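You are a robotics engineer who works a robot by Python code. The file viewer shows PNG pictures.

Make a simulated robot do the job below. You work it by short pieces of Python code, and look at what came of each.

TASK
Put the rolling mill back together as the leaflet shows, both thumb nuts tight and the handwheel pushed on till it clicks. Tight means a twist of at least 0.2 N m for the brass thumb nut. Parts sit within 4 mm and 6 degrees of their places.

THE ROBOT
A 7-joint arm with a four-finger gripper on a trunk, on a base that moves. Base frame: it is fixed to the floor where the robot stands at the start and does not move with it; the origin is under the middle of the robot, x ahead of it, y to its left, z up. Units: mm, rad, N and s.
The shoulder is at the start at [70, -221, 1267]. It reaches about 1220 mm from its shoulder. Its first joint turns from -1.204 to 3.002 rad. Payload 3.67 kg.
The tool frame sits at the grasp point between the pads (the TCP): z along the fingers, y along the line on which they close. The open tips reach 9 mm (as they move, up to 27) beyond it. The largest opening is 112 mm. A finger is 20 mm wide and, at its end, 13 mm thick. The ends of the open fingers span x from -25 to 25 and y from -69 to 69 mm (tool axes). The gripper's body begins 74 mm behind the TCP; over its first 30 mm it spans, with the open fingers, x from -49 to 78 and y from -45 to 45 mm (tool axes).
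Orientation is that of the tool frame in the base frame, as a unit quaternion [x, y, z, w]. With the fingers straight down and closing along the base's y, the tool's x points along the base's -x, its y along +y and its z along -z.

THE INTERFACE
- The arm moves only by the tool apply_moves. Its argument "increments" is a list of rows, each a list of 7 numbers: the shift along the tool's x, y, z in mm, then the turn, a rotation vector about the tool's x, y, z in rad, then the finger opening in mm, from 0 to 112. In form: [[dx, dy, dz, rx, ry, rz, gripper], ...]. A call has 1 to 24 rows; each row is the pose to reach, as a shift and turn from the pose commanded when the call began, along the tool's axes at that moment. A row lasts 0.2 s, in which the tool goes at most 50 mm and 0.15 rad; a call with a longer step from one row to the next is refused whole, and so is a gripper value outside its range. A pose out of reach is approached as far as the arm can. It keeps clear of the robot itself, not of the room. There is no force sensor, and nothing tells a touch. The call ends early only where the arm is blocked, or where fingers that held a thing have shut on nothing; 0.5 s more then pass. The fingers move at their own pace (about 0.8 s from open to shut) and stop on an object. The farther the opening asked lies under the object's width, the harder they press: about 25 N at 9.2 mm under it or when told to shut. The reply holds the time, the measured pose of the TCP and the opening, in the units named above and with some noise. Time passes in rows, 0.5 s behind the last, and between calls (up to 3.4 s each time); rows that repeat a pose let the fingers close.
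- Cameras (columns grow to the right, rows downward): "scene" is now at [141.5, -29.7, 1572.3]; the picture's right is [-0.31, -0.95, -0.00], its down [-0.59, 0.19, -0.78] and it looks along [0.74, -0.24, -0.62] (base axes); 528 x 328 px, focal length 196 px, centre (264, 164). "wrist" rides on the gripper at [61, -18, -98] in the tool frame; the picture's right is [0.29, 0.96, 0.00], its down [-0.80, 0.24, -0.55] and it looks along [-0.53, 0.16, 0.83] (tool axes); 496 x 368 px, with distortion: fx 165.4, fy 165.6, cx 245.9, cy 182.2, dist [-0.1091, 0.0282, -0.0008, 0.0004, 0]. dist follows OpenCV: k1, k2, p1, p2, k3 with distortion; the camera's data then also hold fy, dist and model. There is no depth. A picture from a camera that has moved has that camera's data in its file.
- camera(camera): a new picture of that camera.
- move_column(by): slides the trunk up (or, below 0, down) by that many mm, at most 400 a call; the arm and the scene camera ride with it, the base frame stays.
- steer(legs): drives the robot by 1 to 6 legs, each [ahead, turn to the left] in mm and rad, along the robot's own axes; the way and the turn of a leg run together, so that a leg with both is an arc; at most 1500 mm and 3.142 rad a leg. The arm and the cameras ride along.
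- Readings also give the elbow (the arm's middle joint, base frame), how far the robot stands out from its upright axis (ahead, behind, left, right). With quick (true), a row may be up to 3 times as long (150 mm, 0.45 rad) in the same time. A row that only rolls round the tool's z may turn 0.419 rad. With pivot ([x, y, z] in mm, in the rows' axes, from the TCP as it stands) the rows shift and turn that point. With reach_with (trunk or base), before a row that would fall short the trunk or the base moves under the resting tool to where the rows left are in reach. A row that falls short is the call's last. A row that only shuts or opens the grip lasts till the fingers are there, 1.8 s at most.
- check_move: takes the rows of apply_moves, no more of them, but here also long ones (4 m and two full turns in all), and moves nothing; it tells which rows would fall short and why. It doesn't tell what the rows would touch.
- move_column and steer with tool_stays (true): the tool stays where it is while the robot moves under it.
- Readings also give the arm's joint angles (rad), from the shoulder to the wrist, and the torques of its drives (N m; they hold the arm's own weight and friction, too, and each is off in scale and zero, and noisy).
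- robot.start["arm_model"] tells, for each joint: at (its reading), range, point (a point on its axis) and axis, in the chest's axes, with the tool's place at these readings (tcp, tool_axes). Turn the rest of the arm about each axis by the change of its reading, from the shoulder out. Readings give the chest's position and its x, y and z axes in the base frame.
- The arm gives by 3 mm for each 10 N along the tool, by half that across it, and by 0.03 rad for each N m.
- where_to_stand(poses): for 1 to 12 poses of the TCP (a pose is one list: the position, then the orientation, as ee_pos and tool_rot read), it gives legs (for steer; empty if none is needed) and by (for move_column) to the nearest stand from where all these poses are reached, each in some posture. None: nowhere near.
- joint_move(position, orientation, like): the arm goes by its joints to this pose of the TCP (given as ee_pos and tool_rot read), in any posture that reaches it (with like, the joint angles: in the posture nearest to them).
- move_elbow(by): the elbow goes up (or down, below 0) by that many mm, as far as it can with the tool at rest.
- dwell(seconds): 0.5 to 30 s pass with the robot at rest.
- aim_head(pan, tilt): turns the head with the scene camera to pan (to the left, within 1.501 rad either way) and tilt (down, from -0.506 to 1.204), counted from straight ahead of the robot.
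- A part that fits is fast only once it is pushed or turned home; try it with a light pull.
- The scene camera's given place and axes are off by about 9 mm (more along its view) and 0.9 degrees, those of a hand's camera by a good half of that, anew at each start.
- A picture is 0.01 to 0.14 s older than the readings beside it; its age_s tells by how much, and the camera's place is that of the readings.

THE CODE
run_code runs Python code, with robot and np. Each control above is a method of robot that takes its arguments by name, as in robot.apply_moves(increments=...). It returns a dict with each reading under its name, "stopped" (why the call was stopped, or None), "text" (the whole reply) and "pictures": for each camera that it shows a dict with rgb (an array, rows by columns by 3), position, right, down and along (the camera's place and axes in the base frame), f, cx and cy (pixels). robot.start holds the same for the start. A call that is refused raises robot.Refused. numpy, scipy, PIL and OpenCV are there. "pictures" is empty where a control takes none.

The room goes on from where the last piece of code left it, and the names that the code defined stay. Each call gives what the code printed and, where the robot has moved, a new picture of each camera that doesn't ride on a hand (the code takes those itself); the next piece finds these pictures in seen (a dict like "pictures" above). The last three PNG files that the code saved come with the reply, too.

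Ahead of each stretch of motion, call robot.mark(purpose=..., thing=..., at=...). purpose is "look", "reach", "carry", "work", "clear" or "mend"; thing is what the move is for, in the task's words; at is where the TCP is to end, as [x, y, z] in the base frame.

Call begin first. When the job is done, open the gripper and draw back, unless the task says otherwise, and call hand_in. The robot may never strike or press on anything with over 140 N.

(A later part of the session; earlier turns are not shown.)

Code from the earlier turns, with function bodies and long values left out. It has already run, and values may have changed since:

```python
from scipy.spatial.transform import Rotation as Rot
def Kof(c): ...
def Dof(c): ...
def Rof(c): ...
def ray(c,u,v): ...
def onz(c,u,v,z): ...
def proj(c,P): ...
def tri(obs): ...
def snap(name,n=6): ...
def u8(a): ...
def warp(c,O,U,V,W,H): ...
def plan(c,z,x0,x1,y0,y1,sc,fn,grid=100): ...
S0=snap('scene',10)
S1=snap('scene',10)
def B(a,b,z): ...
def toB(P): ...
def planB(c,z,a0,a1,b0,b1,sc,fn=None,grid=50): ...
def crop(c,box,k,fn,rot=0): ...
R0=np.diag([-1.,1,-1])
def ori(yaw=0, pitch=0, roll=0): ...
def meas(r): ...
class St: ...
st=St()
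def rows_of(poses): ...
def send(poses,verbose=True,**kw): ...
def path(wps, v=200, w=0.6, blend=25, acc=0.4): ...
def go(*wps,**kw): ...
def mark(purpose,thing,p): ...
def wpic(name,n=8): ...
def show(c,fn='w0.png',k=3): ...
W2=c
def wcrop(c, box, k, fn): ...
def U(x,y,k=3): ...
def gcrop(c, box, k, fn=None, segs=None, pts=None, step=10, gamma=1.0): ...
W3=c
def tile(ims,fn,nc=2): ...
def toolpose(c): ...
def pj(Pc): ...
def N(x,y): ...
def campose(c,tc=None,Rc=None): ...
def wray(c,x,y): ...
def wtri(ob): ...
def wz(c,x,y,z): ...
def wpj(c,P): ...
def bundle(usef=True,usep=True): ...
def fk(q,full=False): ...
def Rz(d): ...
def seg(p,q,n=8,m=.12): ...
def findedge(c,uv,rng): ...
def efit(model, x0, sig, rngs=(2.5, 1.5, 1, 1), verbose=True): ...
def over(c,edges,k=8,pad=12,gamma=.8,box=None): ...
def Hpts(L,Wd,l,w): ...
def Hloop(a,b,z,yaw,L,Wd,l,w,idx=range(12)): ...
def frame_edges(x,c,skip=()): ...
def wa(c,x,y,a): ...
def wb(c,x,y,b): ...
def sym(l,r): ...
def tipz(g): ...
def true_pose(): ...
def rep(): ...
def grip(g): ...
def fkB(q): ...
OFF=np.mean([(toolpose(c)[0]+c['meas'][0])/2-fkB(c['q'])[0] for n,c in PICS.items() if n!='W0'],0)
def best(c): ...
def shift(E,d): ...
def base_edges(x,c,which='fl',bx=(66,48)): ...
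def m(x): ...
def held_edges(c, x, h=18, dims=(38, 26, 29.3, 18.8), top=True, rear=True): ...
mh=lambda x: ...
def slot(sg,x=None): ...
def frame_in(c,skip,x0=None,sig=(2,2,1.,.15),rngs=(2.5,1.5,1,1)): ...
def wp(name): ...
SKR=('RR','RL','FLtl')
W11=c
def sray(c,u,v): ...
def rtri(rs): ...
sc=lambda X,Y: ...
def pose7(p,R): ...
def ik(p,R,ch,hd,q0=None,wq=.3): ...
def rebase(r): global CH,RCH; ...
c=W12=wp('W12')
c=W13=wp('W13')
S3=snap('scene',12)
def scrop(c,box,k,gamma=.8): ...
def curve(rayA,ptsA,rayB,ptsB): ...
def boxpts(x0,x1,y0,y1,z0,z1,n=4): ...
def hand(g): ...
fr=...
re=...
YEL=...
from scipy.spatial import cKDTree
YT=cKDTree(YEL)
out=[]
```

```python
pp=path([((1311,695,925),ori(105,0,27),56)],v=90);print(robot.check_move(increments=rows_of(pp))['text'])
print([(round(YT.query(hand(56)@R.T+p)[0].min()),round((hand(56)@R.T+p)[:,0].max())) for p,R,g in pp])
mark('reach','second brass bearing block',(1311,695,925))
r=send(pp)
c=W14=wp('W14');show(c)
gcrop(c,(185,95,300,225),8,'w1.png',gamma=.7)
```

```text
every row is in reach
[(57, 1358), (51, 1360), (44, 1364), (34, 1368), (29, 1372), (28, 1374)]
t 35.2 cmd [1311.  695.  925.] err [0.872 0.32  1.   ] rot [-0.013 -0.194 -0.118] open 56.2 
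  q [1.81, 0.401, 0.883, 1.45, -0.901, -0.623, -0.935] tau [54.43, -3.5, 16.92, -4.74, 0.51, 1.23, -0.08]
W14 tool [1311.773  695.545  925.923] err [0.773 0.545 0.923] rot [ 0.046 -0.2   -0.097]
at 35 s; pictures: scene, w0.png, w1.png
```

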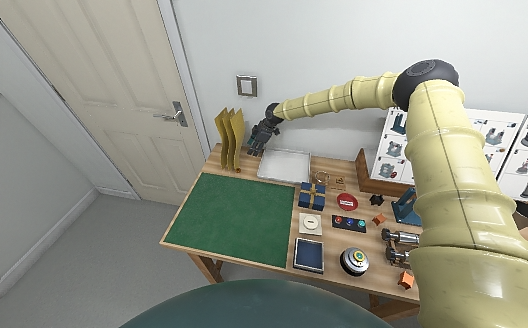

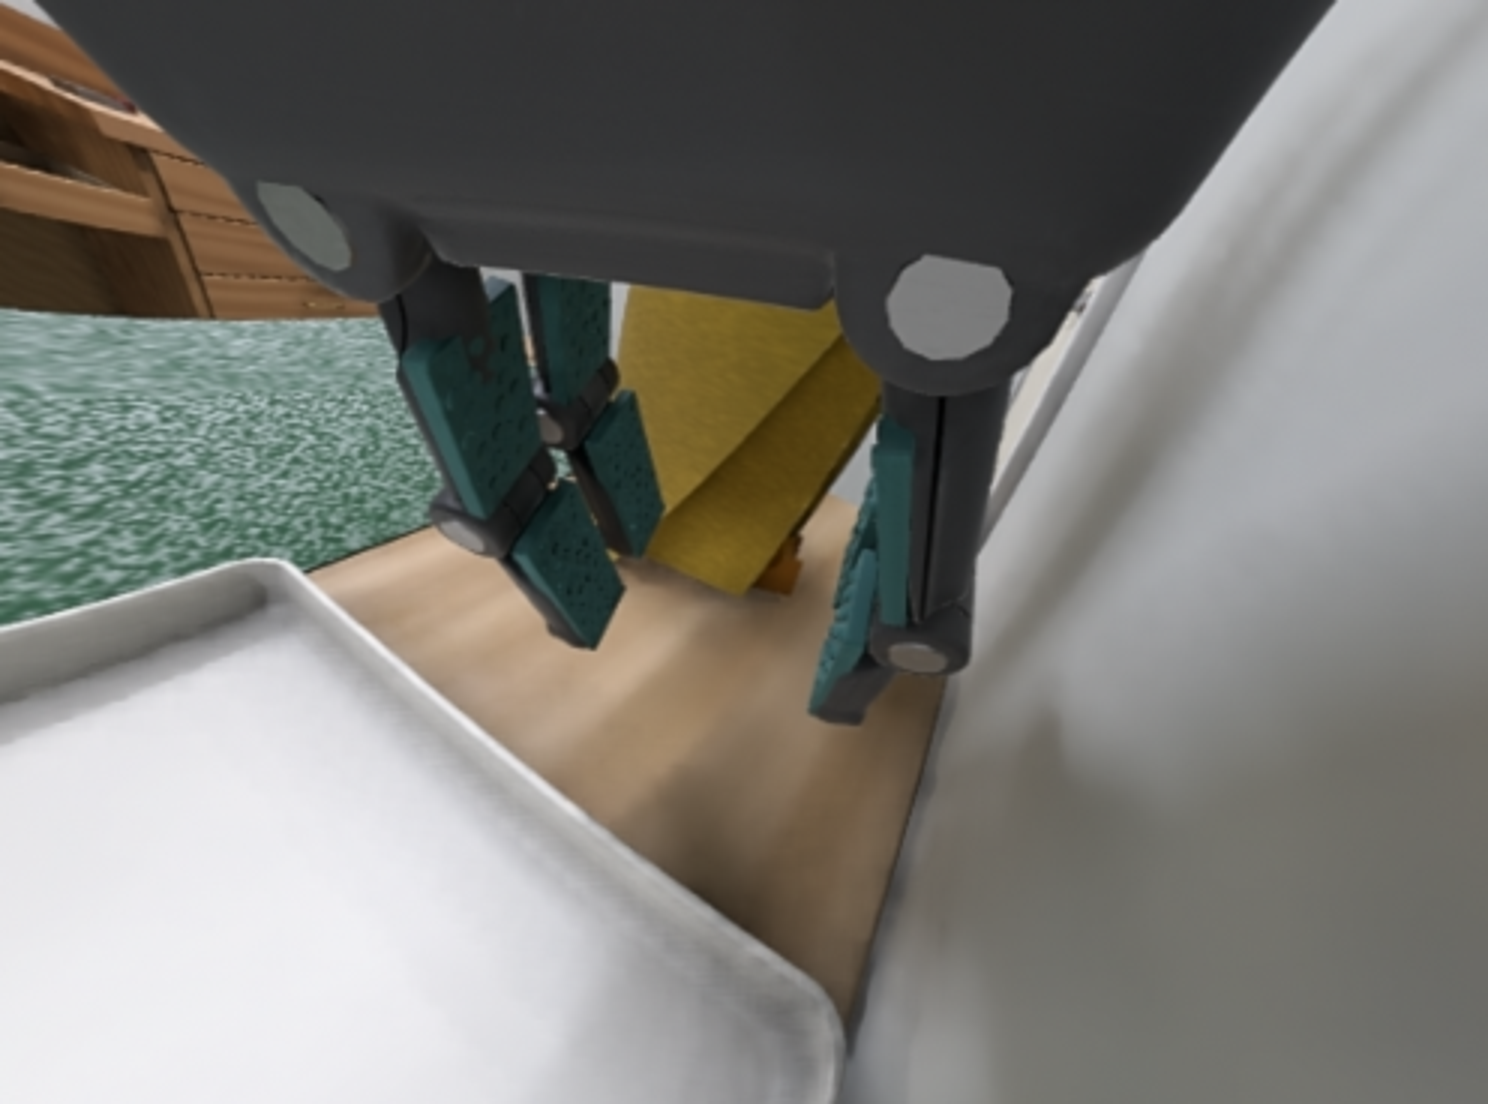

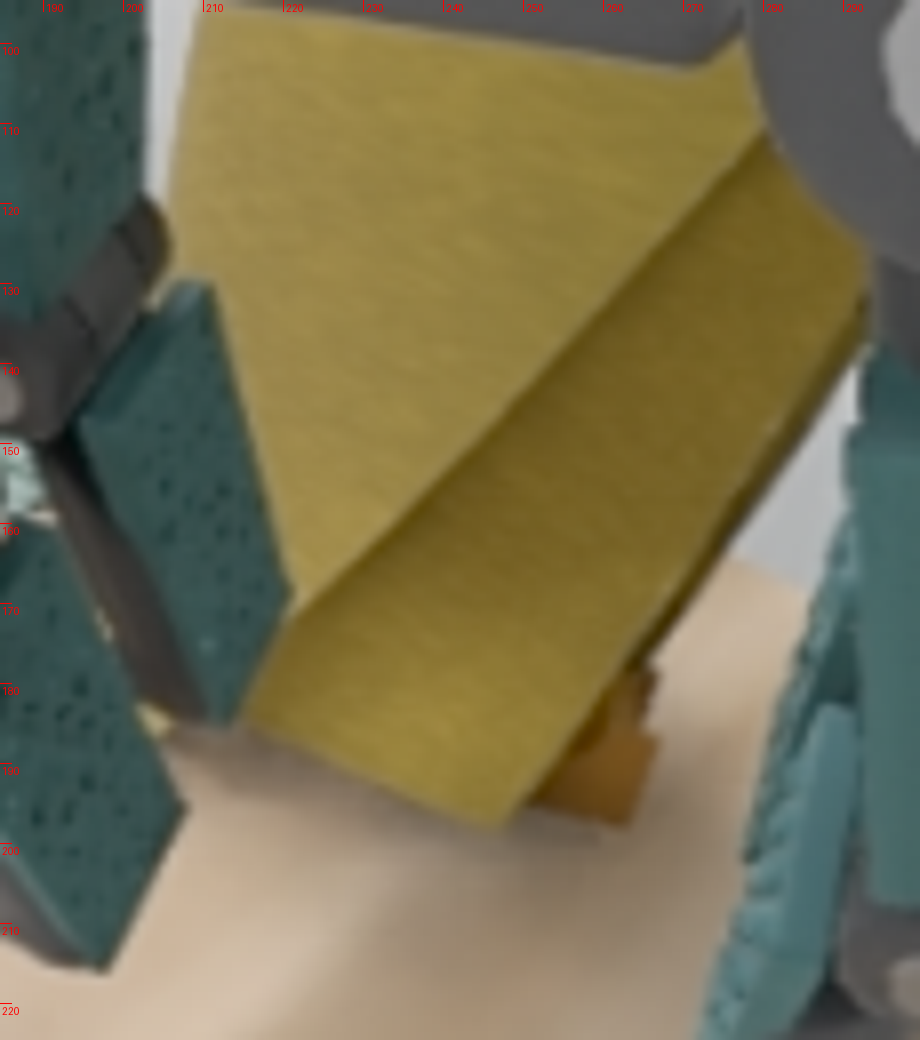

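```python
print(wz(W14,263,197.8,850),wz(W14,251,195.2,850),wz(W14,267,187,868),wz(W14,266.7,178.7,868),wz(W14,247,198.3,850),wz(W14,215,185,850),wz(W14,230,191.5,850))
pp=path([((1290,660,1000),ori(75,0,18),40),((1280,690,1160),ori(20,0,3),40),((1292,812,1175),ori(-9),40)],v=200,w=.65);print(len(pp),robot.check_move(increments=rows_of(pp))['text'])
print([(round(YT.query(hand(g)@R.T+p)[0].min()),round((hand(g)@R.T+p)[:,0].max())) for p,R,g in pp])
mark('reach','yellow stand over the second brass bearing block',(1292,812,1175))
r=send(pp)
c=W15=wp('W15');show(c)
gcrop(c,(150,120,340,330),5,'w1.png',gamma=.7)
```

```text
[1308.605  796.515  850.   ] [1292.767  788.545  850.   ] [1308.158  798.489  868.   ] [1298.831  819.271  868.   ] [1291.937  778.018  850.   ] [1243.167  769.742  850.   ] [1266.806  773.218  850.   ]
18 every row is in reach
[(26, 1371), (27, 1366), (33, 1360), (42, 1356), (49, 1352), (52, 1348), (51, 1348), (52, 1349), (53, 1349), (54, 1348), (57, 1347), (60, 1344), (57, 1342), (46, 1344), (41, 1347), (45, 1349), (46, 1353), (47, 1354)]
t 39.9 cmd [1292.  812. 1175.] err [ 1.224 -1.582  1.   ] rot [ 0.114  0.006 -0.002] open 40.0 
  q [2.239, -0.175, 0.475, 1.112, -0.291, -1.159, 0.96] tau [52.08, 8.51, 5.07, -14.43, 0.38, 0.53, -0.06]
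W15 tool [1293.446  811.638 1175.527] err [ 1.446 -0.362  0.527] rot [ 0.066 -0.01   0.048]
at 40 s; pictures: scene, w0.png, w1.png
```

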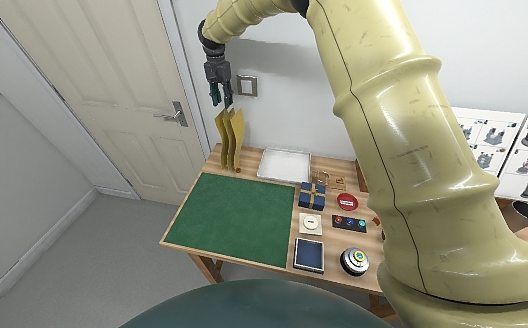

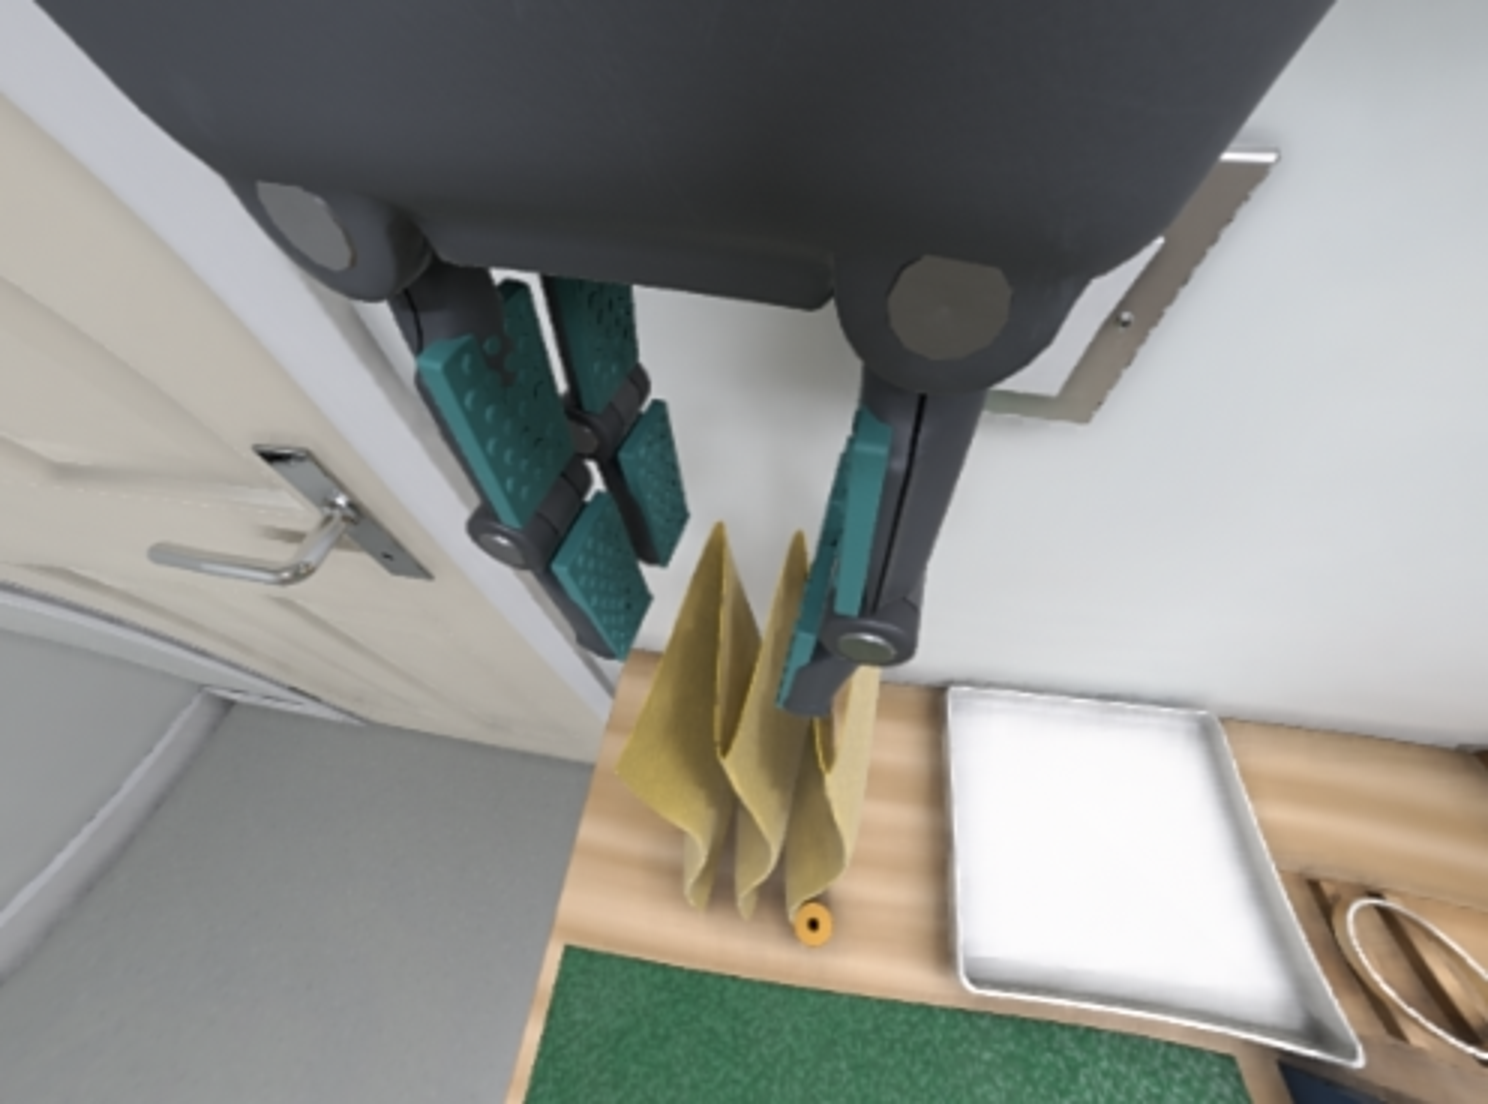

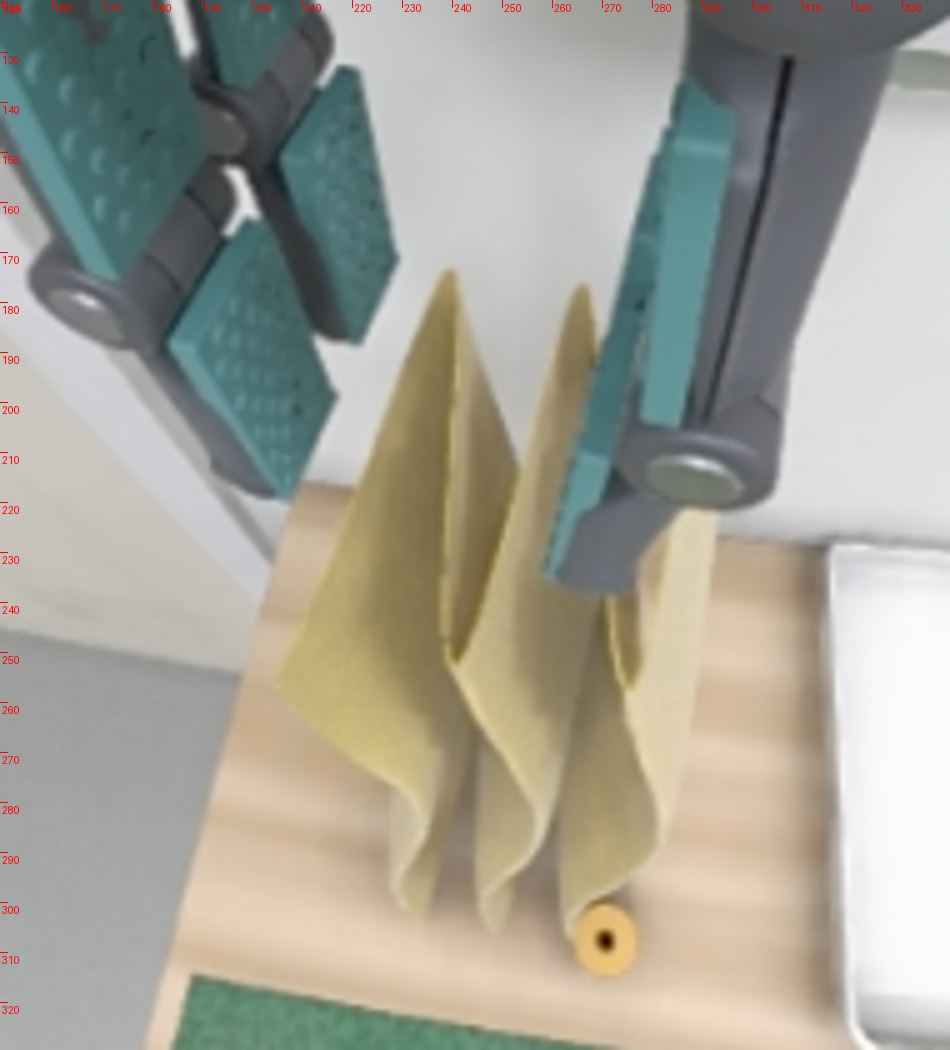

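```python
for nm,xy,s3 in(('L',(205,257),(213.8,118.7)),('A',(239.5,173),(225.4,106.6)),('B',(240.5,253),(221.8,118)),('C',(266,176),(232.6,107.2)),('D',(275.5,258),(229.6,118.5))):
    print(nm,wz(W15,*xy,1100),rtri([wray(W15,*xy),sray(S3,s3[0]+2,s3[1]+.3)]))
print('nut',rtri([wray(W15,270.6,307.7),wray(W2,54.1,158.6),wray(W3,*N(126,158))]))
print('switch',rtri([wray(W15,*N(1087,421)),sray(S3,258.5,96.8)]))
print('mat',wz(W15,*N(565,945),851),wz(W15,*N(1236,1055),851),'edge',wz(W15,*N(632,650),850),wz(W15,*N(520,1050),850))
```

```text
L [1251.47   843.794 1100.   ] (array([1250.119,  843.333, 1107.154]), [1.5, 1.5])
A [1356.794  826.584 1100.   ] (array([1347.742,  825.973, 1110.808]), [1.5, 1.5])
B [1260.137  810.008 1100.   ] (array([1257.649,  810.68 , 1110.356]), [1.6, 1.6])
C [1356.45   792.335 1100.   ] (array([1347.243,  793.201, 1111.651]), [0.7, 0.7])
D [1259.71   775.589 1100.   ] (array([1257.266,  777.707, 1112.401]), [0.6, 0.6])
nut (array([1202.06 ,  748.686,  863.075]), [1.7, 3.0, 1.7])
switch (array([1380.148,  692.089, 1154.462]), [0.8, 0.8])
mat [1162.376  918.135  851.   ] [1160.445  469.589  851.   ] edge [1387.135  924.368  850.   ] [1102.3   930.72  850.  ]
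at 40 s; pictures: none, as the robot has not moved
```

```python
mark('reach','cloth over the brass block and thumb nut',(1292,800,1095))
r=go(((1292,801,1150),ori(-6),102,45),((1292,800,1095),None,102,80))
c=wp('W16');show(c,'w0.png',2)
r=send([(st.p,st.R,g) for g in(85,68,52,36,20,0,0,0)])
c=wp('W17');show(c,'w1.png',2)
S=snap('scene',4);scrop(S,(180,60,280,200),7).save('s0.png')
```

```text
t 42.2 cmd [1292.  800. 1095.] err [-2.388  0.338  0.1  ] rot [-0.009  0.114 -0.305] open 101.7 
  q [2.178, -0.164, 0.459, 1.182, -0.33, -1.04, 0.934] tau [52.21, 6.85, 5.46, -13.18, 0.34, 0.69, -0.1]
W16 tool [1291.17   799.807 1095.982] err [-0.83  -0.193  0.982] rot [ 0.032  0.05  -0.33 ]
t 45.2 cmd [1292.  800. 1095.] err [-2.08   0.732  0.4  ] rot [ 0.256 -0.325  0.033] open 0.0 
  q [2.18, -0.164, 0.459, 1.185, -0.333, -1.031, 0.927] tau [52.53, 7.72, 6.13, -13.44, 0.39, 0.49, -0.09]
W17 tool [1291.633  800.074 1096.381] err [-0.367  0.074  1.381] rot [ 0.243 -0.411  0.155]
at 45 s; pictures: scene, w0.png, w1.png, s0.png
```

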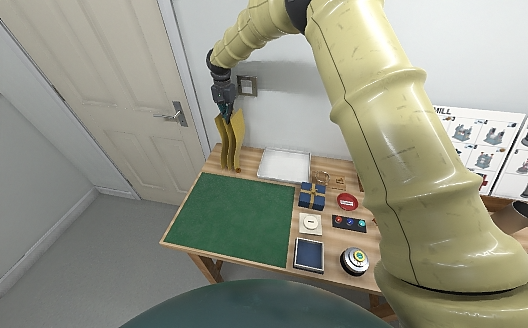

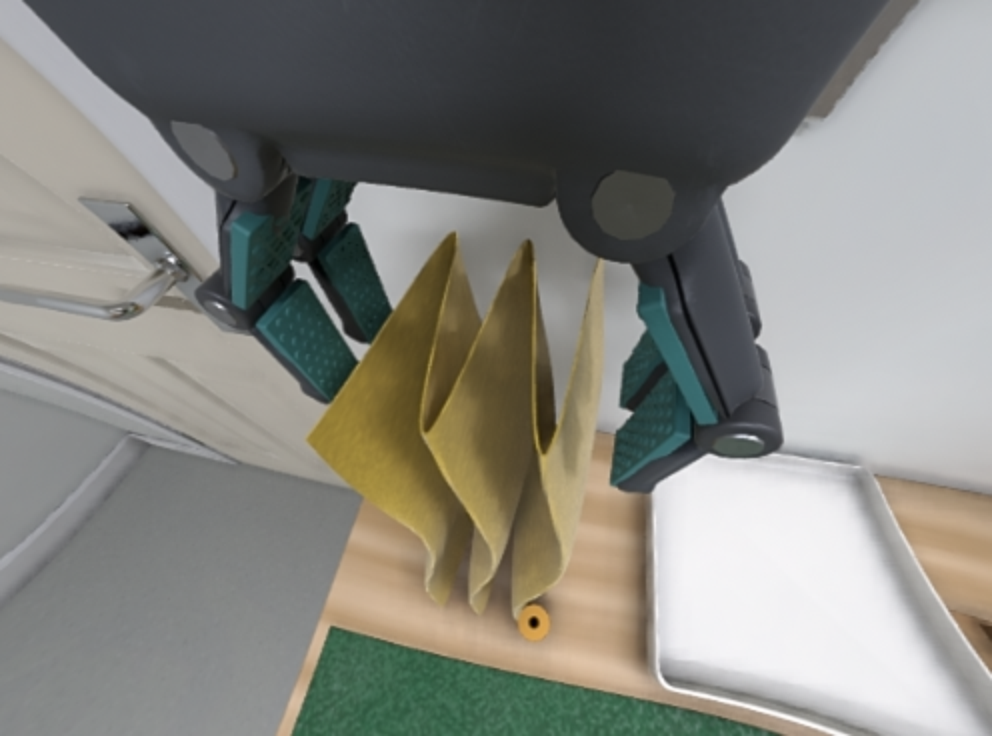

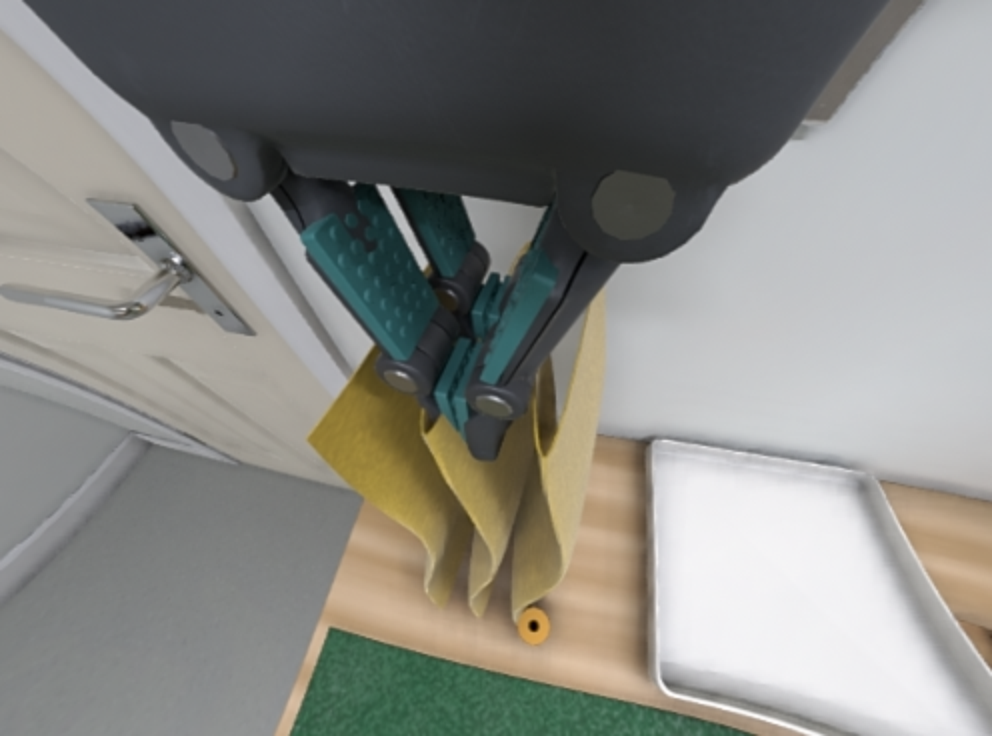

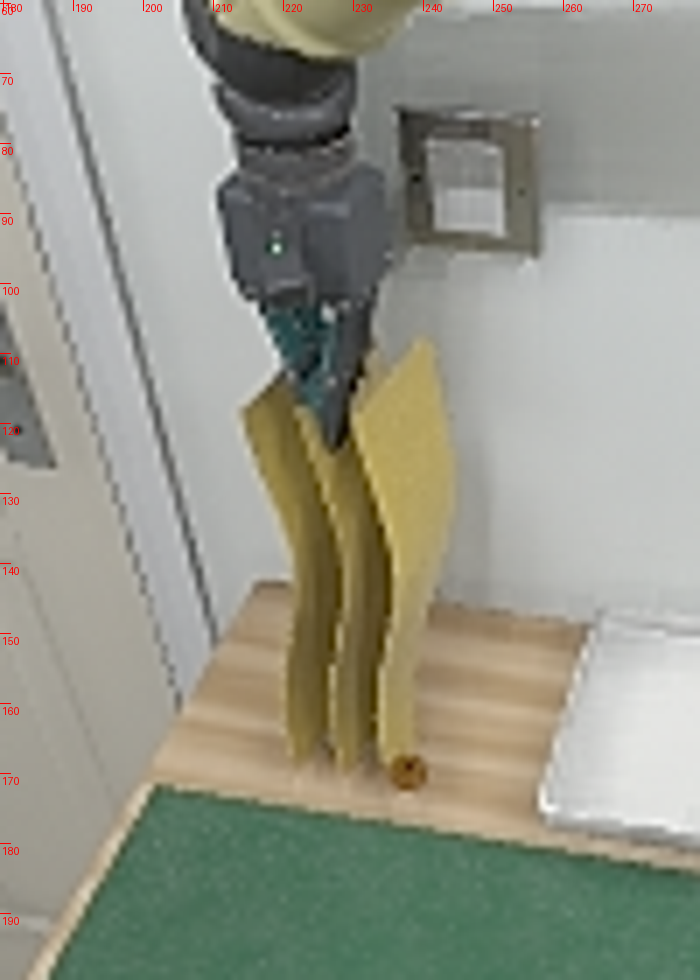

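```python
mark('carry','cloth over the brass block and thumb nut',(1292,800,1113))
r=go(((1292,800,1113),None,None,50))
c=wp('W18');show(c,'w0.png',2)
S4=snap('scene',4);tile([scrop(S,(190,80,270,190),8),scrop(S4,(190,80,270,190),8)],'s0.png')
```

```text
t 46.3 cmd [1292.  800. 1113.] err [-2.104 -0.724  1.3  ] rot [ 0.379 -0.43   0.145] open 0.0 
  q [2.201, -0.161, 0.464, 1.183, -0.325, -1.052, 0.922] tau [50.45, 7.28, 5.31, -13.28, 0.34, 0.5, -0.08]
W18 tool [1291.388  799.782 1115.21 ] err [-0.612 -0.218  2.21 ] rot [ 0.298 -0.443  0.193]
at 46 s; pictures: scene, w0.png, s0.png
```

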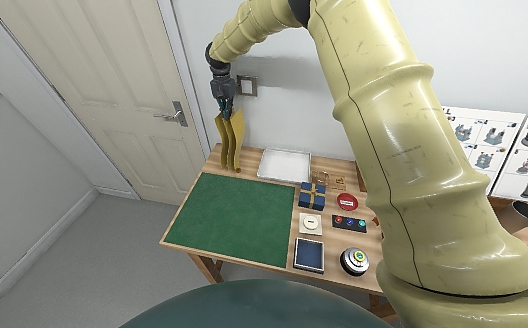

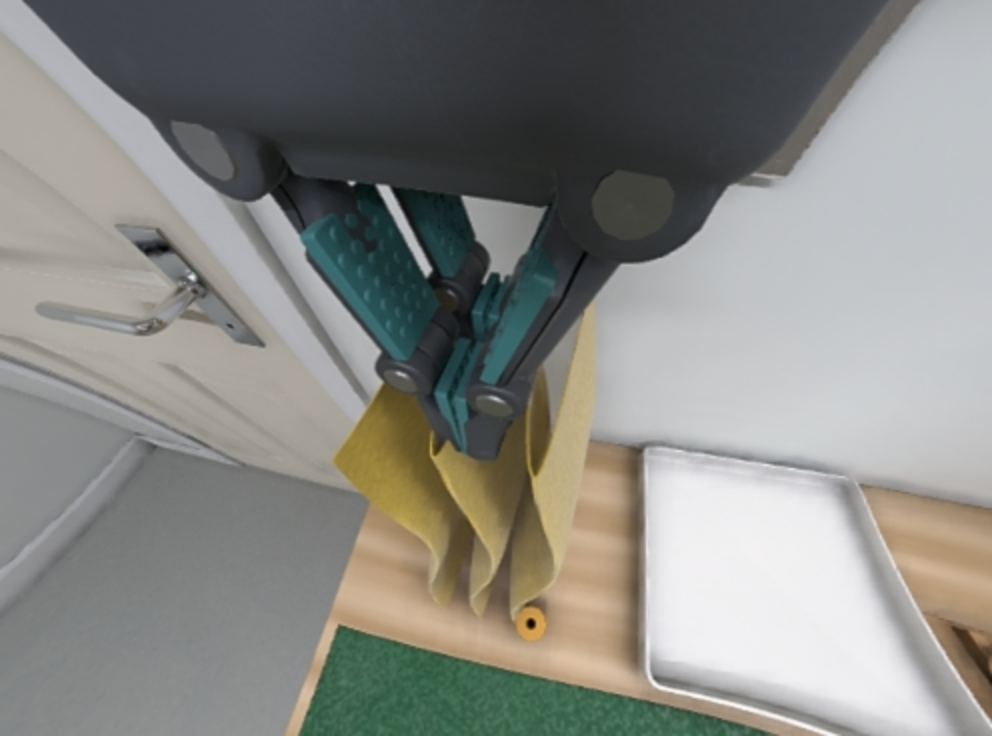

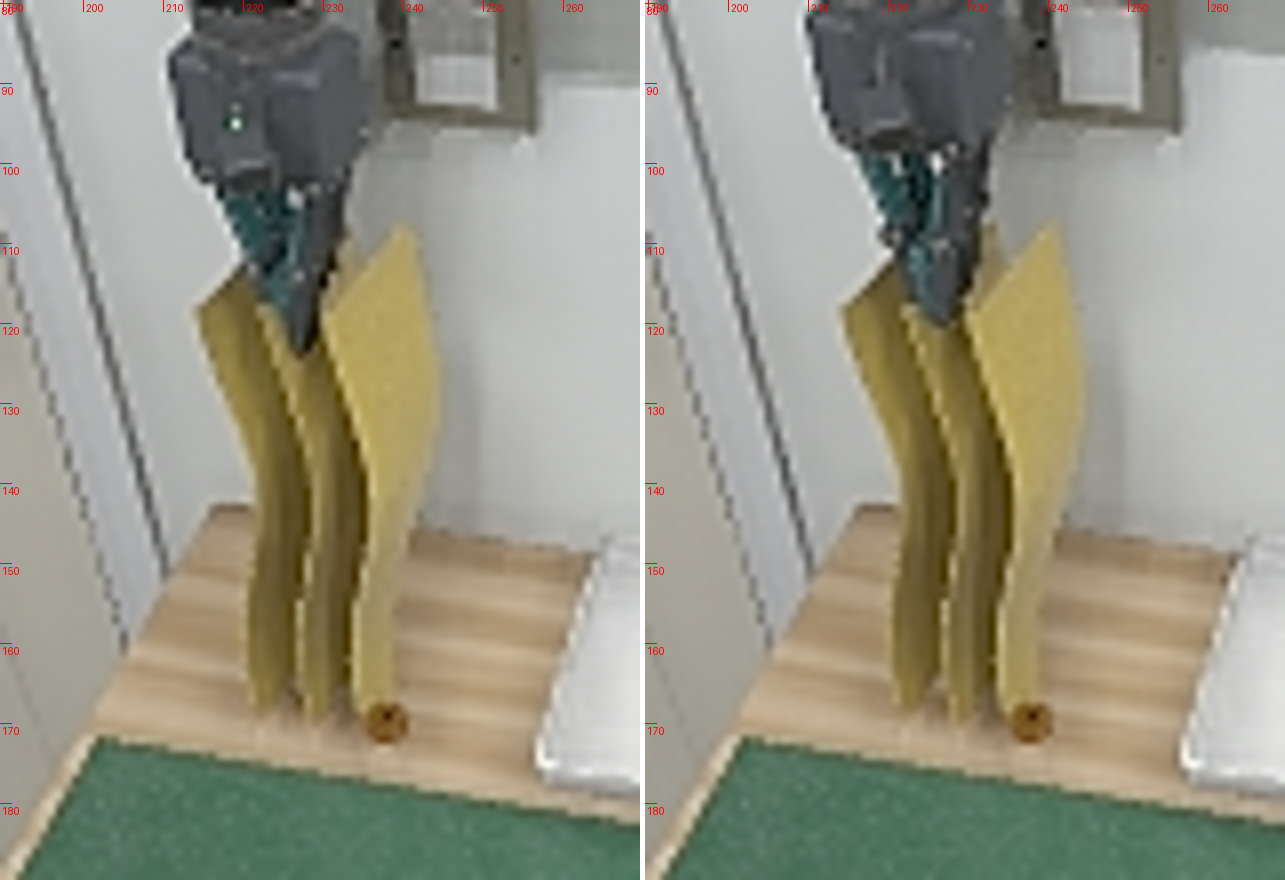

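```python
def m(x):
    T=lambda v:Rz(x[2])@np.array(v,float)+[x[0],x[1],850];E=[]
    for c,lo in((W13,9),(W14,4)): E+=[(c,seg(T([lo,-13,0]),T([19,-13,0]),6)),(c,seg(T([19,-13,0]),T([19,-13,18]),6))]
    E+=[(W14,seg(T([19,9.4,10]),T([19,9.4,18]),3)),(W14,seg(T([16,13,18]),T([19,13,18]),2))]
    return E
xb2=efit(m,[1286,800.5,23],[3,3,5],(1.5,1,1));tile([over(W13,m(xb2),14),over(W14,m(xb2),14)],'w1.png')
mark('reach','second brass bearing block',(1286,800.5,885))
pp=path([((1286,800.5,1040),ori(23),52)],v=70);print(robot.check_move(increments=rows_of([(np.array([1286,800.5,885]),ori(23),52)]))['text'])
r=send(pp);c=wp('W19')
for z in(1005,970,935):
    if r['stopped'] or np.linalg.norm(c['tool'][0]-st.p)>4: break
    r=go(((1286,800.5,z),None,None,70));c=wp('W19_%d'%z)
show(c,'w0.png',3)
```

```text
fit [1286.634  799.83    23.739] 
 sd [0.175 0.416 1.091] rms px 0.17
every row is in reach
t 48.4 cmd [1286.   800.5 1040. ] err [ 0.629 -0.237  1.3  ] rot [ 0.291 -0.142 -0.078] open 52.3 
  q [2.098, -0.122, 0.534, 1.204, -0.482, -0.991, 0.515] tau [53.26, 5.95, 8.01, -12.14, 0.35, 0.45, -0.08]
W19 tool [1286.907  800.33  1041.907] err [ 0.907 -0.17   1.907] rot [ 0.123 -0.194 -0.086]
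t 49.7 cmd [1286.   800.5 1005. ] err [-0.925  1.314  2.8  ] rot [ 0.037 -0.108 -0.193] open 52.3 
  q [2.061, -0.134, 0.515, 1.203, -0.485, -0.953, 0.52] tau [53.26, 4.82, 7.21, -12.19, 0.42, 0.59, 0.0]
W19_1005 tool [1285.567  801.167 1007.578] err [-0.433  0.667  2.578] rot [ 0.07  -0.111 -0.198]
t 51.0 cmd [1286.   800.5  970. ] err [-0.419 -1.346  2.4  ] rot [ 0.037 -0.108 -0.193] open 52.3 
  q [2.021, -0.145, 0.496, 1.194, -0.489, -0.916, 0.518] tau [54.3, 5.54, 7.35, -11.78, 0.25, 0.45, -0.05]
W19_970 tool [1286.499  800.386  973.167] err [ 0.499 -0.114  3.167] rot [ 0.118 -0.15  -0.148]
t 52.3 cmd [1286.   800.5  935. ] err [ 0.038 -1.12   1.4  ] rot [ 0.037 -0.108 -0.193] open 52.3 
  q [1.972, -0.15, 0.487, 1.18, -0.511, -0.887, 0.529] tau [55.88, 4.55, 7.22, -11.53, 0.34, 0.58, -0.07]
W19_935 tool [1286.312  799.731  937.279] err [ 0.312 -0.769  2.279] rot [ 0.065 -0.142 -0.185]
at 52 s; pictures: scene, w1.png, w0.png
```

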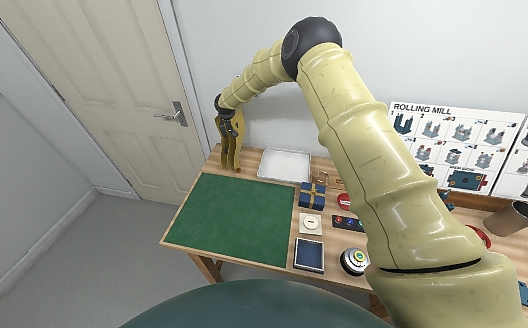

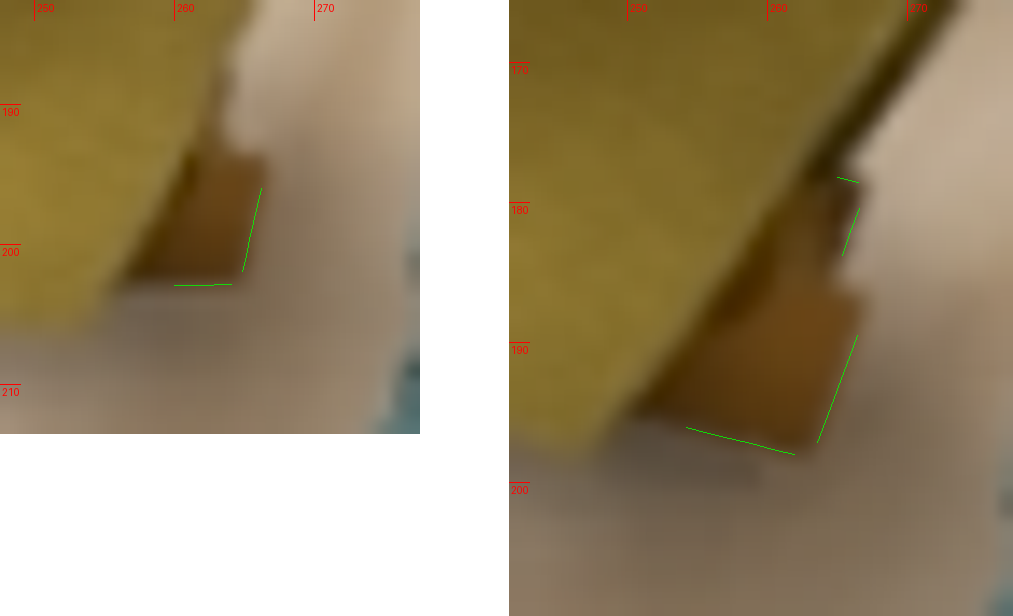

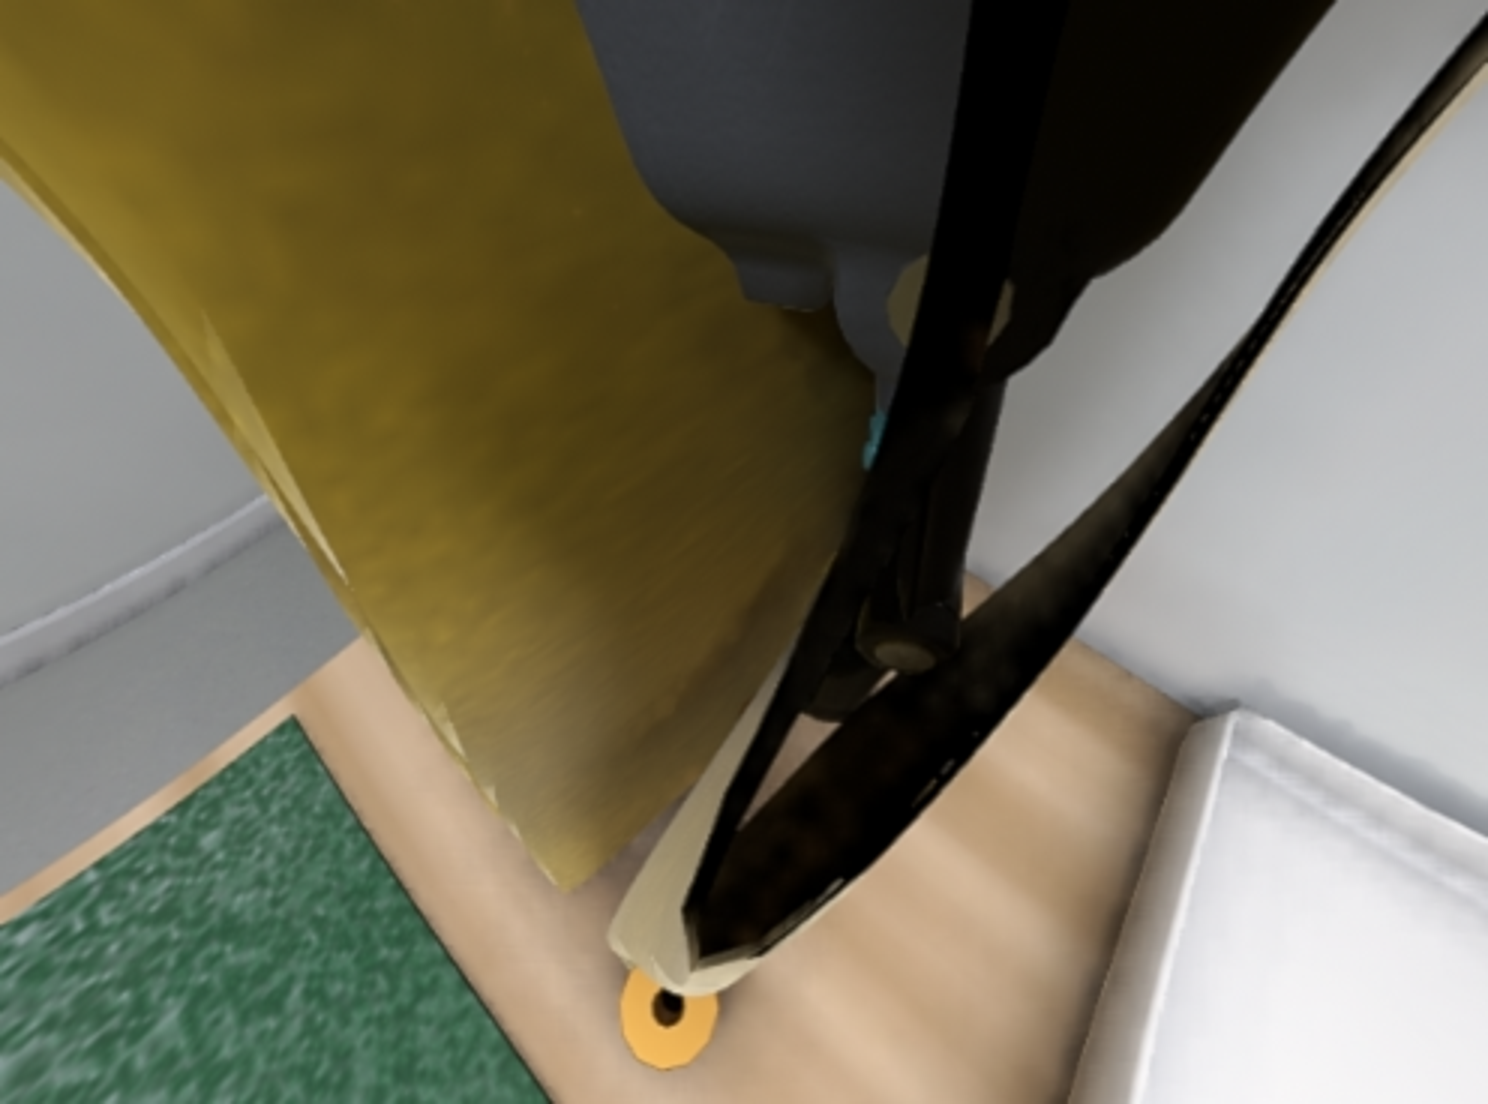

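```python
r=go(((1286.2,800.4,883.5),ori(23.8),46,60));c=wp('W20');show(c,'w0.png',2)
if not r['stopped'] and np.linalg.norm(c['tool'][0]-st.p)<4.5:
    r=grip(12);c=wp('W21');show(c,'w1.png',2)
```

```text
t 54.1 cmd [1286.2  800.4  883.5] err [-1.302 -1.015  1.2  ] rot [ 0.038 -0.108  0.044] open 46.7 
  q [1.901, -0.168, 0.461, 1.145, -0.518, -0.848, 0.51] tau [55.86, 3.54, 6.88, -10.83, 0.2, 0.51, -0.16]
W20 tool [1285.806  799.947  885.214] err [-0.394 -0.453  1.714] rot [ 0.032 -0.004  0.028]
t 54.6 cmd [1286.2  800.4  883.5] err [-1.418 -1.357  2.7  ] rot [ 0.038 -0.108  0.044] open 25.8 
  q [1.902, -0.168, 0.461, 1.147, -0.518, -0.846, 0.511] tau [53.52, 3.22, 6.55, -10.96, 0.14, 0.66, -0.11]
W21 tool [1285.673  799.795  886.216] err [-0.527 -0.605  2.716] rot [ 0.046 -0.044  0.028]
at 55 s; pictures: scene, w0.png, w1.png
```

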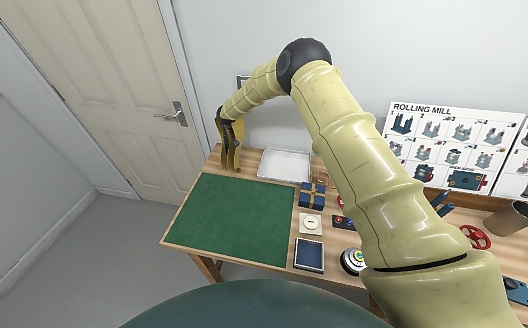

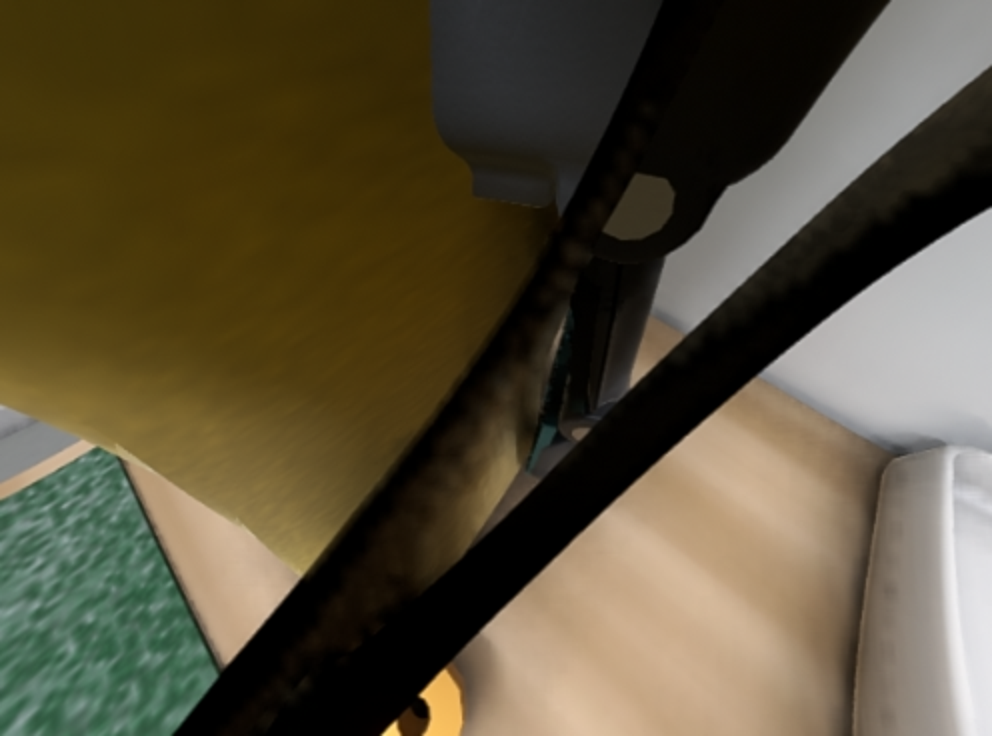

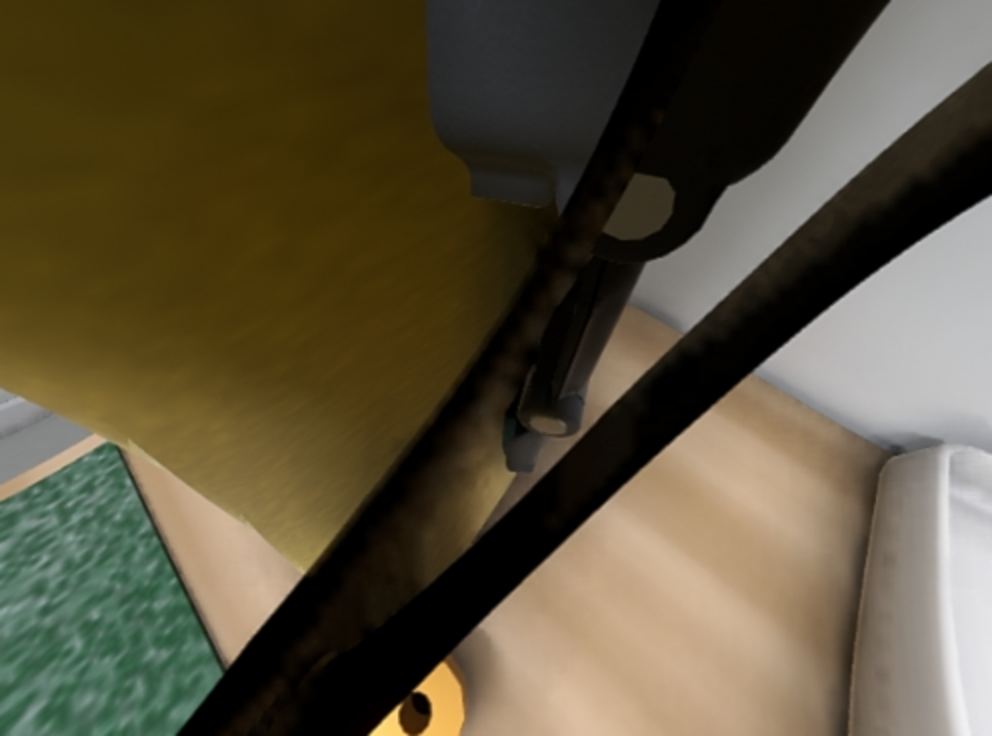

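```python
mark('carry','second brass bearing block',(1110,50,933))
pp=path([((1286,800,925),None,None,130),((1210,690,1000),ori(18),None,220),((1112,380,1055),ori(8),None,235),((1110,50,1052),ori(-.3),None,235)]);print(len(pp),robot.check_move(increments=rows_of(pp))['text'])
r=send(pp);print(r['text']);c=W22=wp('W22');show(c)
print(toolpose(c)[0]-fkB(c['q'])[0],c['meas'][0]-fkB(c['q'])[0])
```

```text
22 every row is in reach
t 60.2 cmd [1110.   50. 1052.] err [-2.778  0.819  0.7  ] rot [ 0.257 -0.198  0.137] open 25.8 
  q [2.885, 0.663, -0.449, 2.091, -0.792, -0.635, 0.267] tau [23.09, -32.08, 8.16, -7.87, 0.19, 0.62, -0.18]
clock: 60.2
ee_pos: [1082.6, -237.7, 1052.7]
tool_rot: [0.132, 0.991, 0.002, 0.002]
opening: 25.8
joint angles: [2.885, 0.663, -0.449, 2.091, -0.792, -0.635, 0.267]
joint torques: [23.09, -32.08, 8.16, -7.87, 0.19, 0.62, -0.18]
elbow: [773.0, -211.5, 1647.3]
joints allow a turn about the tool's z of: [4.363, -3.316]
trunk travel left (down, up): [-714.0, 126.0]
robot x, y, heading: [574.8, 343.7, -0.008]
stands out: [568.0, 280.0, 300.0, 655.0]
chest position: [575.7, 341.3, 1266.2]
chest axes: [[1.0, -0.0098, -0.0002], [0.0098, 1.0, 0.0006], [0.0002, -0.0006, 1.0]]
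head pan, tilt: [-0.052, 0.799]
W22 tool [1107.634   51.31  1053.79 ] err [-2.366  1.31   1.79 ] rot [ 0.146 -0.292  0.232]
[ 0.505 -0.328 -1.207] [-0.401 -0.361 -2.36 ]
at 60 s; pictures: scene, w0.png
```

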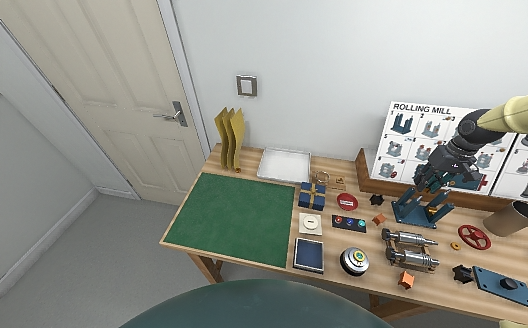

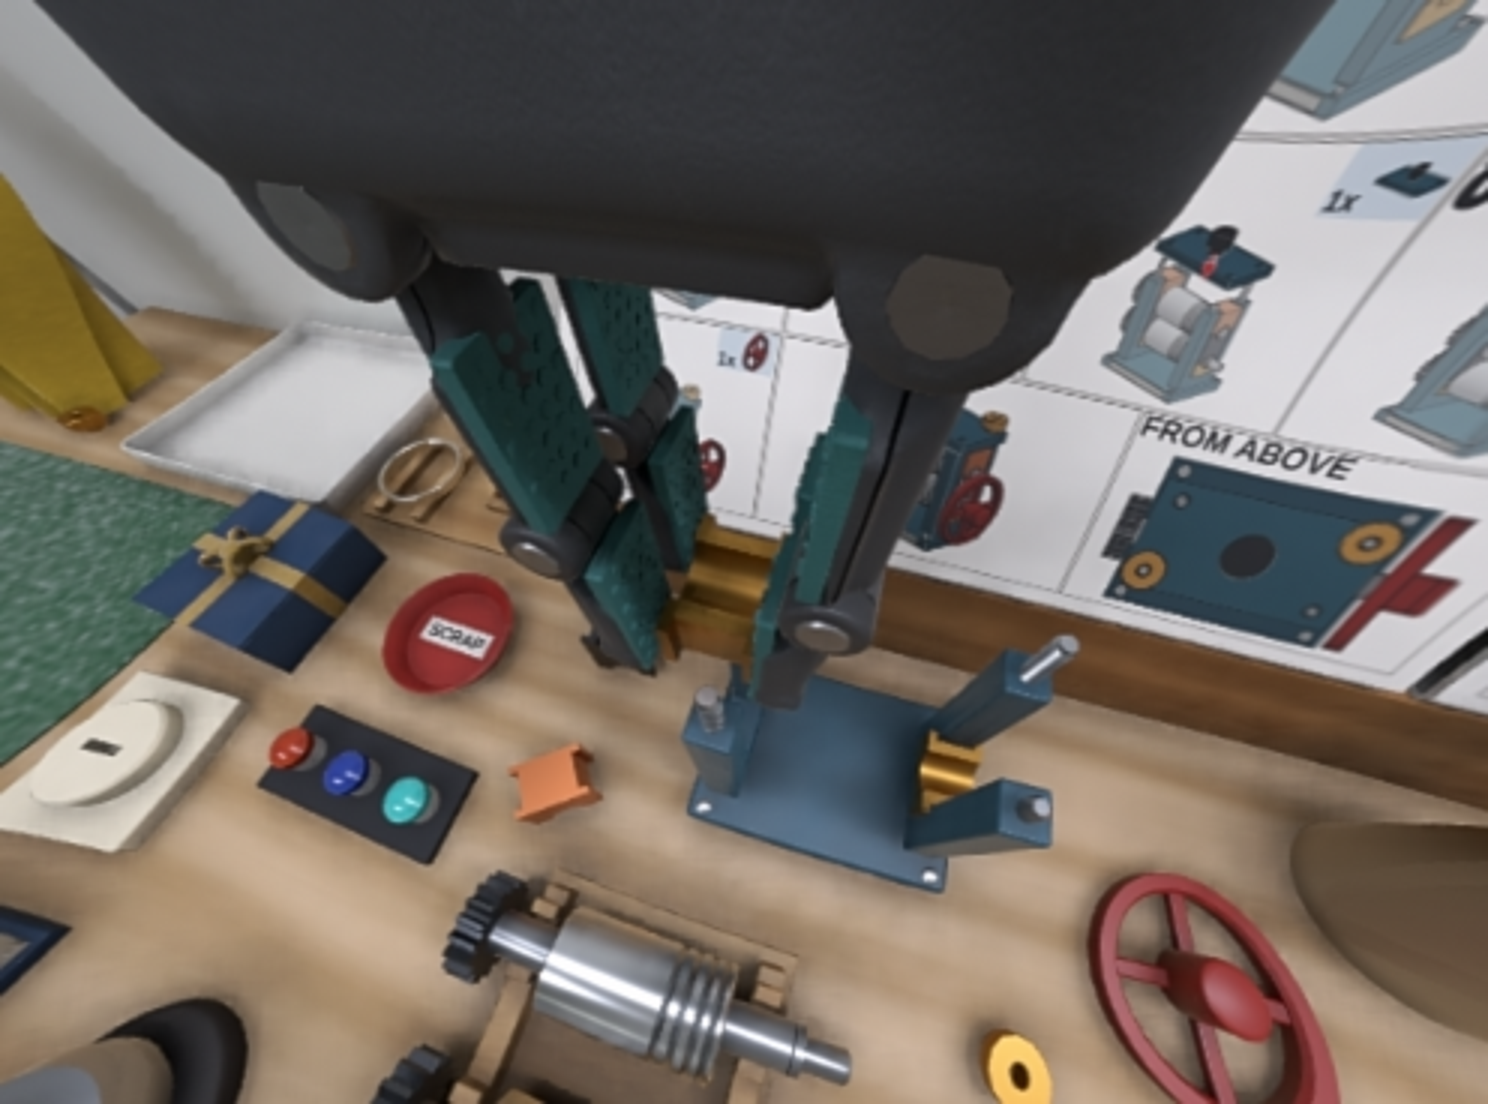

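```python
def wp(name):
    global OFF
    c=wpic(name);f=fkB(c['q'])[0];OFF=.7*OFF+.3*((toolpose(c)[0]+c['meas'][0])/2-f);p,R=best(c);print(name,'tool',p,'err',p-st.p,'rot',np.degrees(Rot.from_matrix(R@st.R.T).as_rotvec()));return c
SKL=('RL','RRtb1','RRtb2','RRtr','FLtb1','FRtr')
def align(c,sg,xh,h=18,skip=None,fit=True,sig=(3,3,1.,.7,.7),**kw):
    x,E=frame_in(c,skip or (SKL if sg>0 else SKR))
    if fit: xh=efit(lambda x:held_edges(c,x,h,**kw),xh,sig)
    p,R=c['tool'];Rb=Rz(xh[3])@Rot.from_euler('y',xh[4],degrees=True).as_matrix();d=slot(sg,x)-(p+R@R0@(xh[:3]+Rb@[0,0,-h]));print('slot - block bottom',d,'block rot',np.degrees(Rot.from_matrix(R@R0@Rb).as_rotvec()))
    return d,xh,E+held_edges(c,xh,h,**kw)
d,xh,E=align(c,1,np.array([0.5,0,-17.5,0,0]))
over(c,E,7).save('w0.png')
```

```text
fit [1109.846   -1.539  978.789   -0.469] 
 sd [0.084 0.107 0.297 0.078] rms px 0.3
fit [ -0.243  -1.133 -13.727  -0.456  -0.274] 
 sd [0.347 0.26  0.749 0.356 0.447] rms px 0.33
slot - block bottom [  2.638   0.685 -43.271] block rot [ 0.147 -0.565 -0.524]
at 60 s; pictures: w0.png
```

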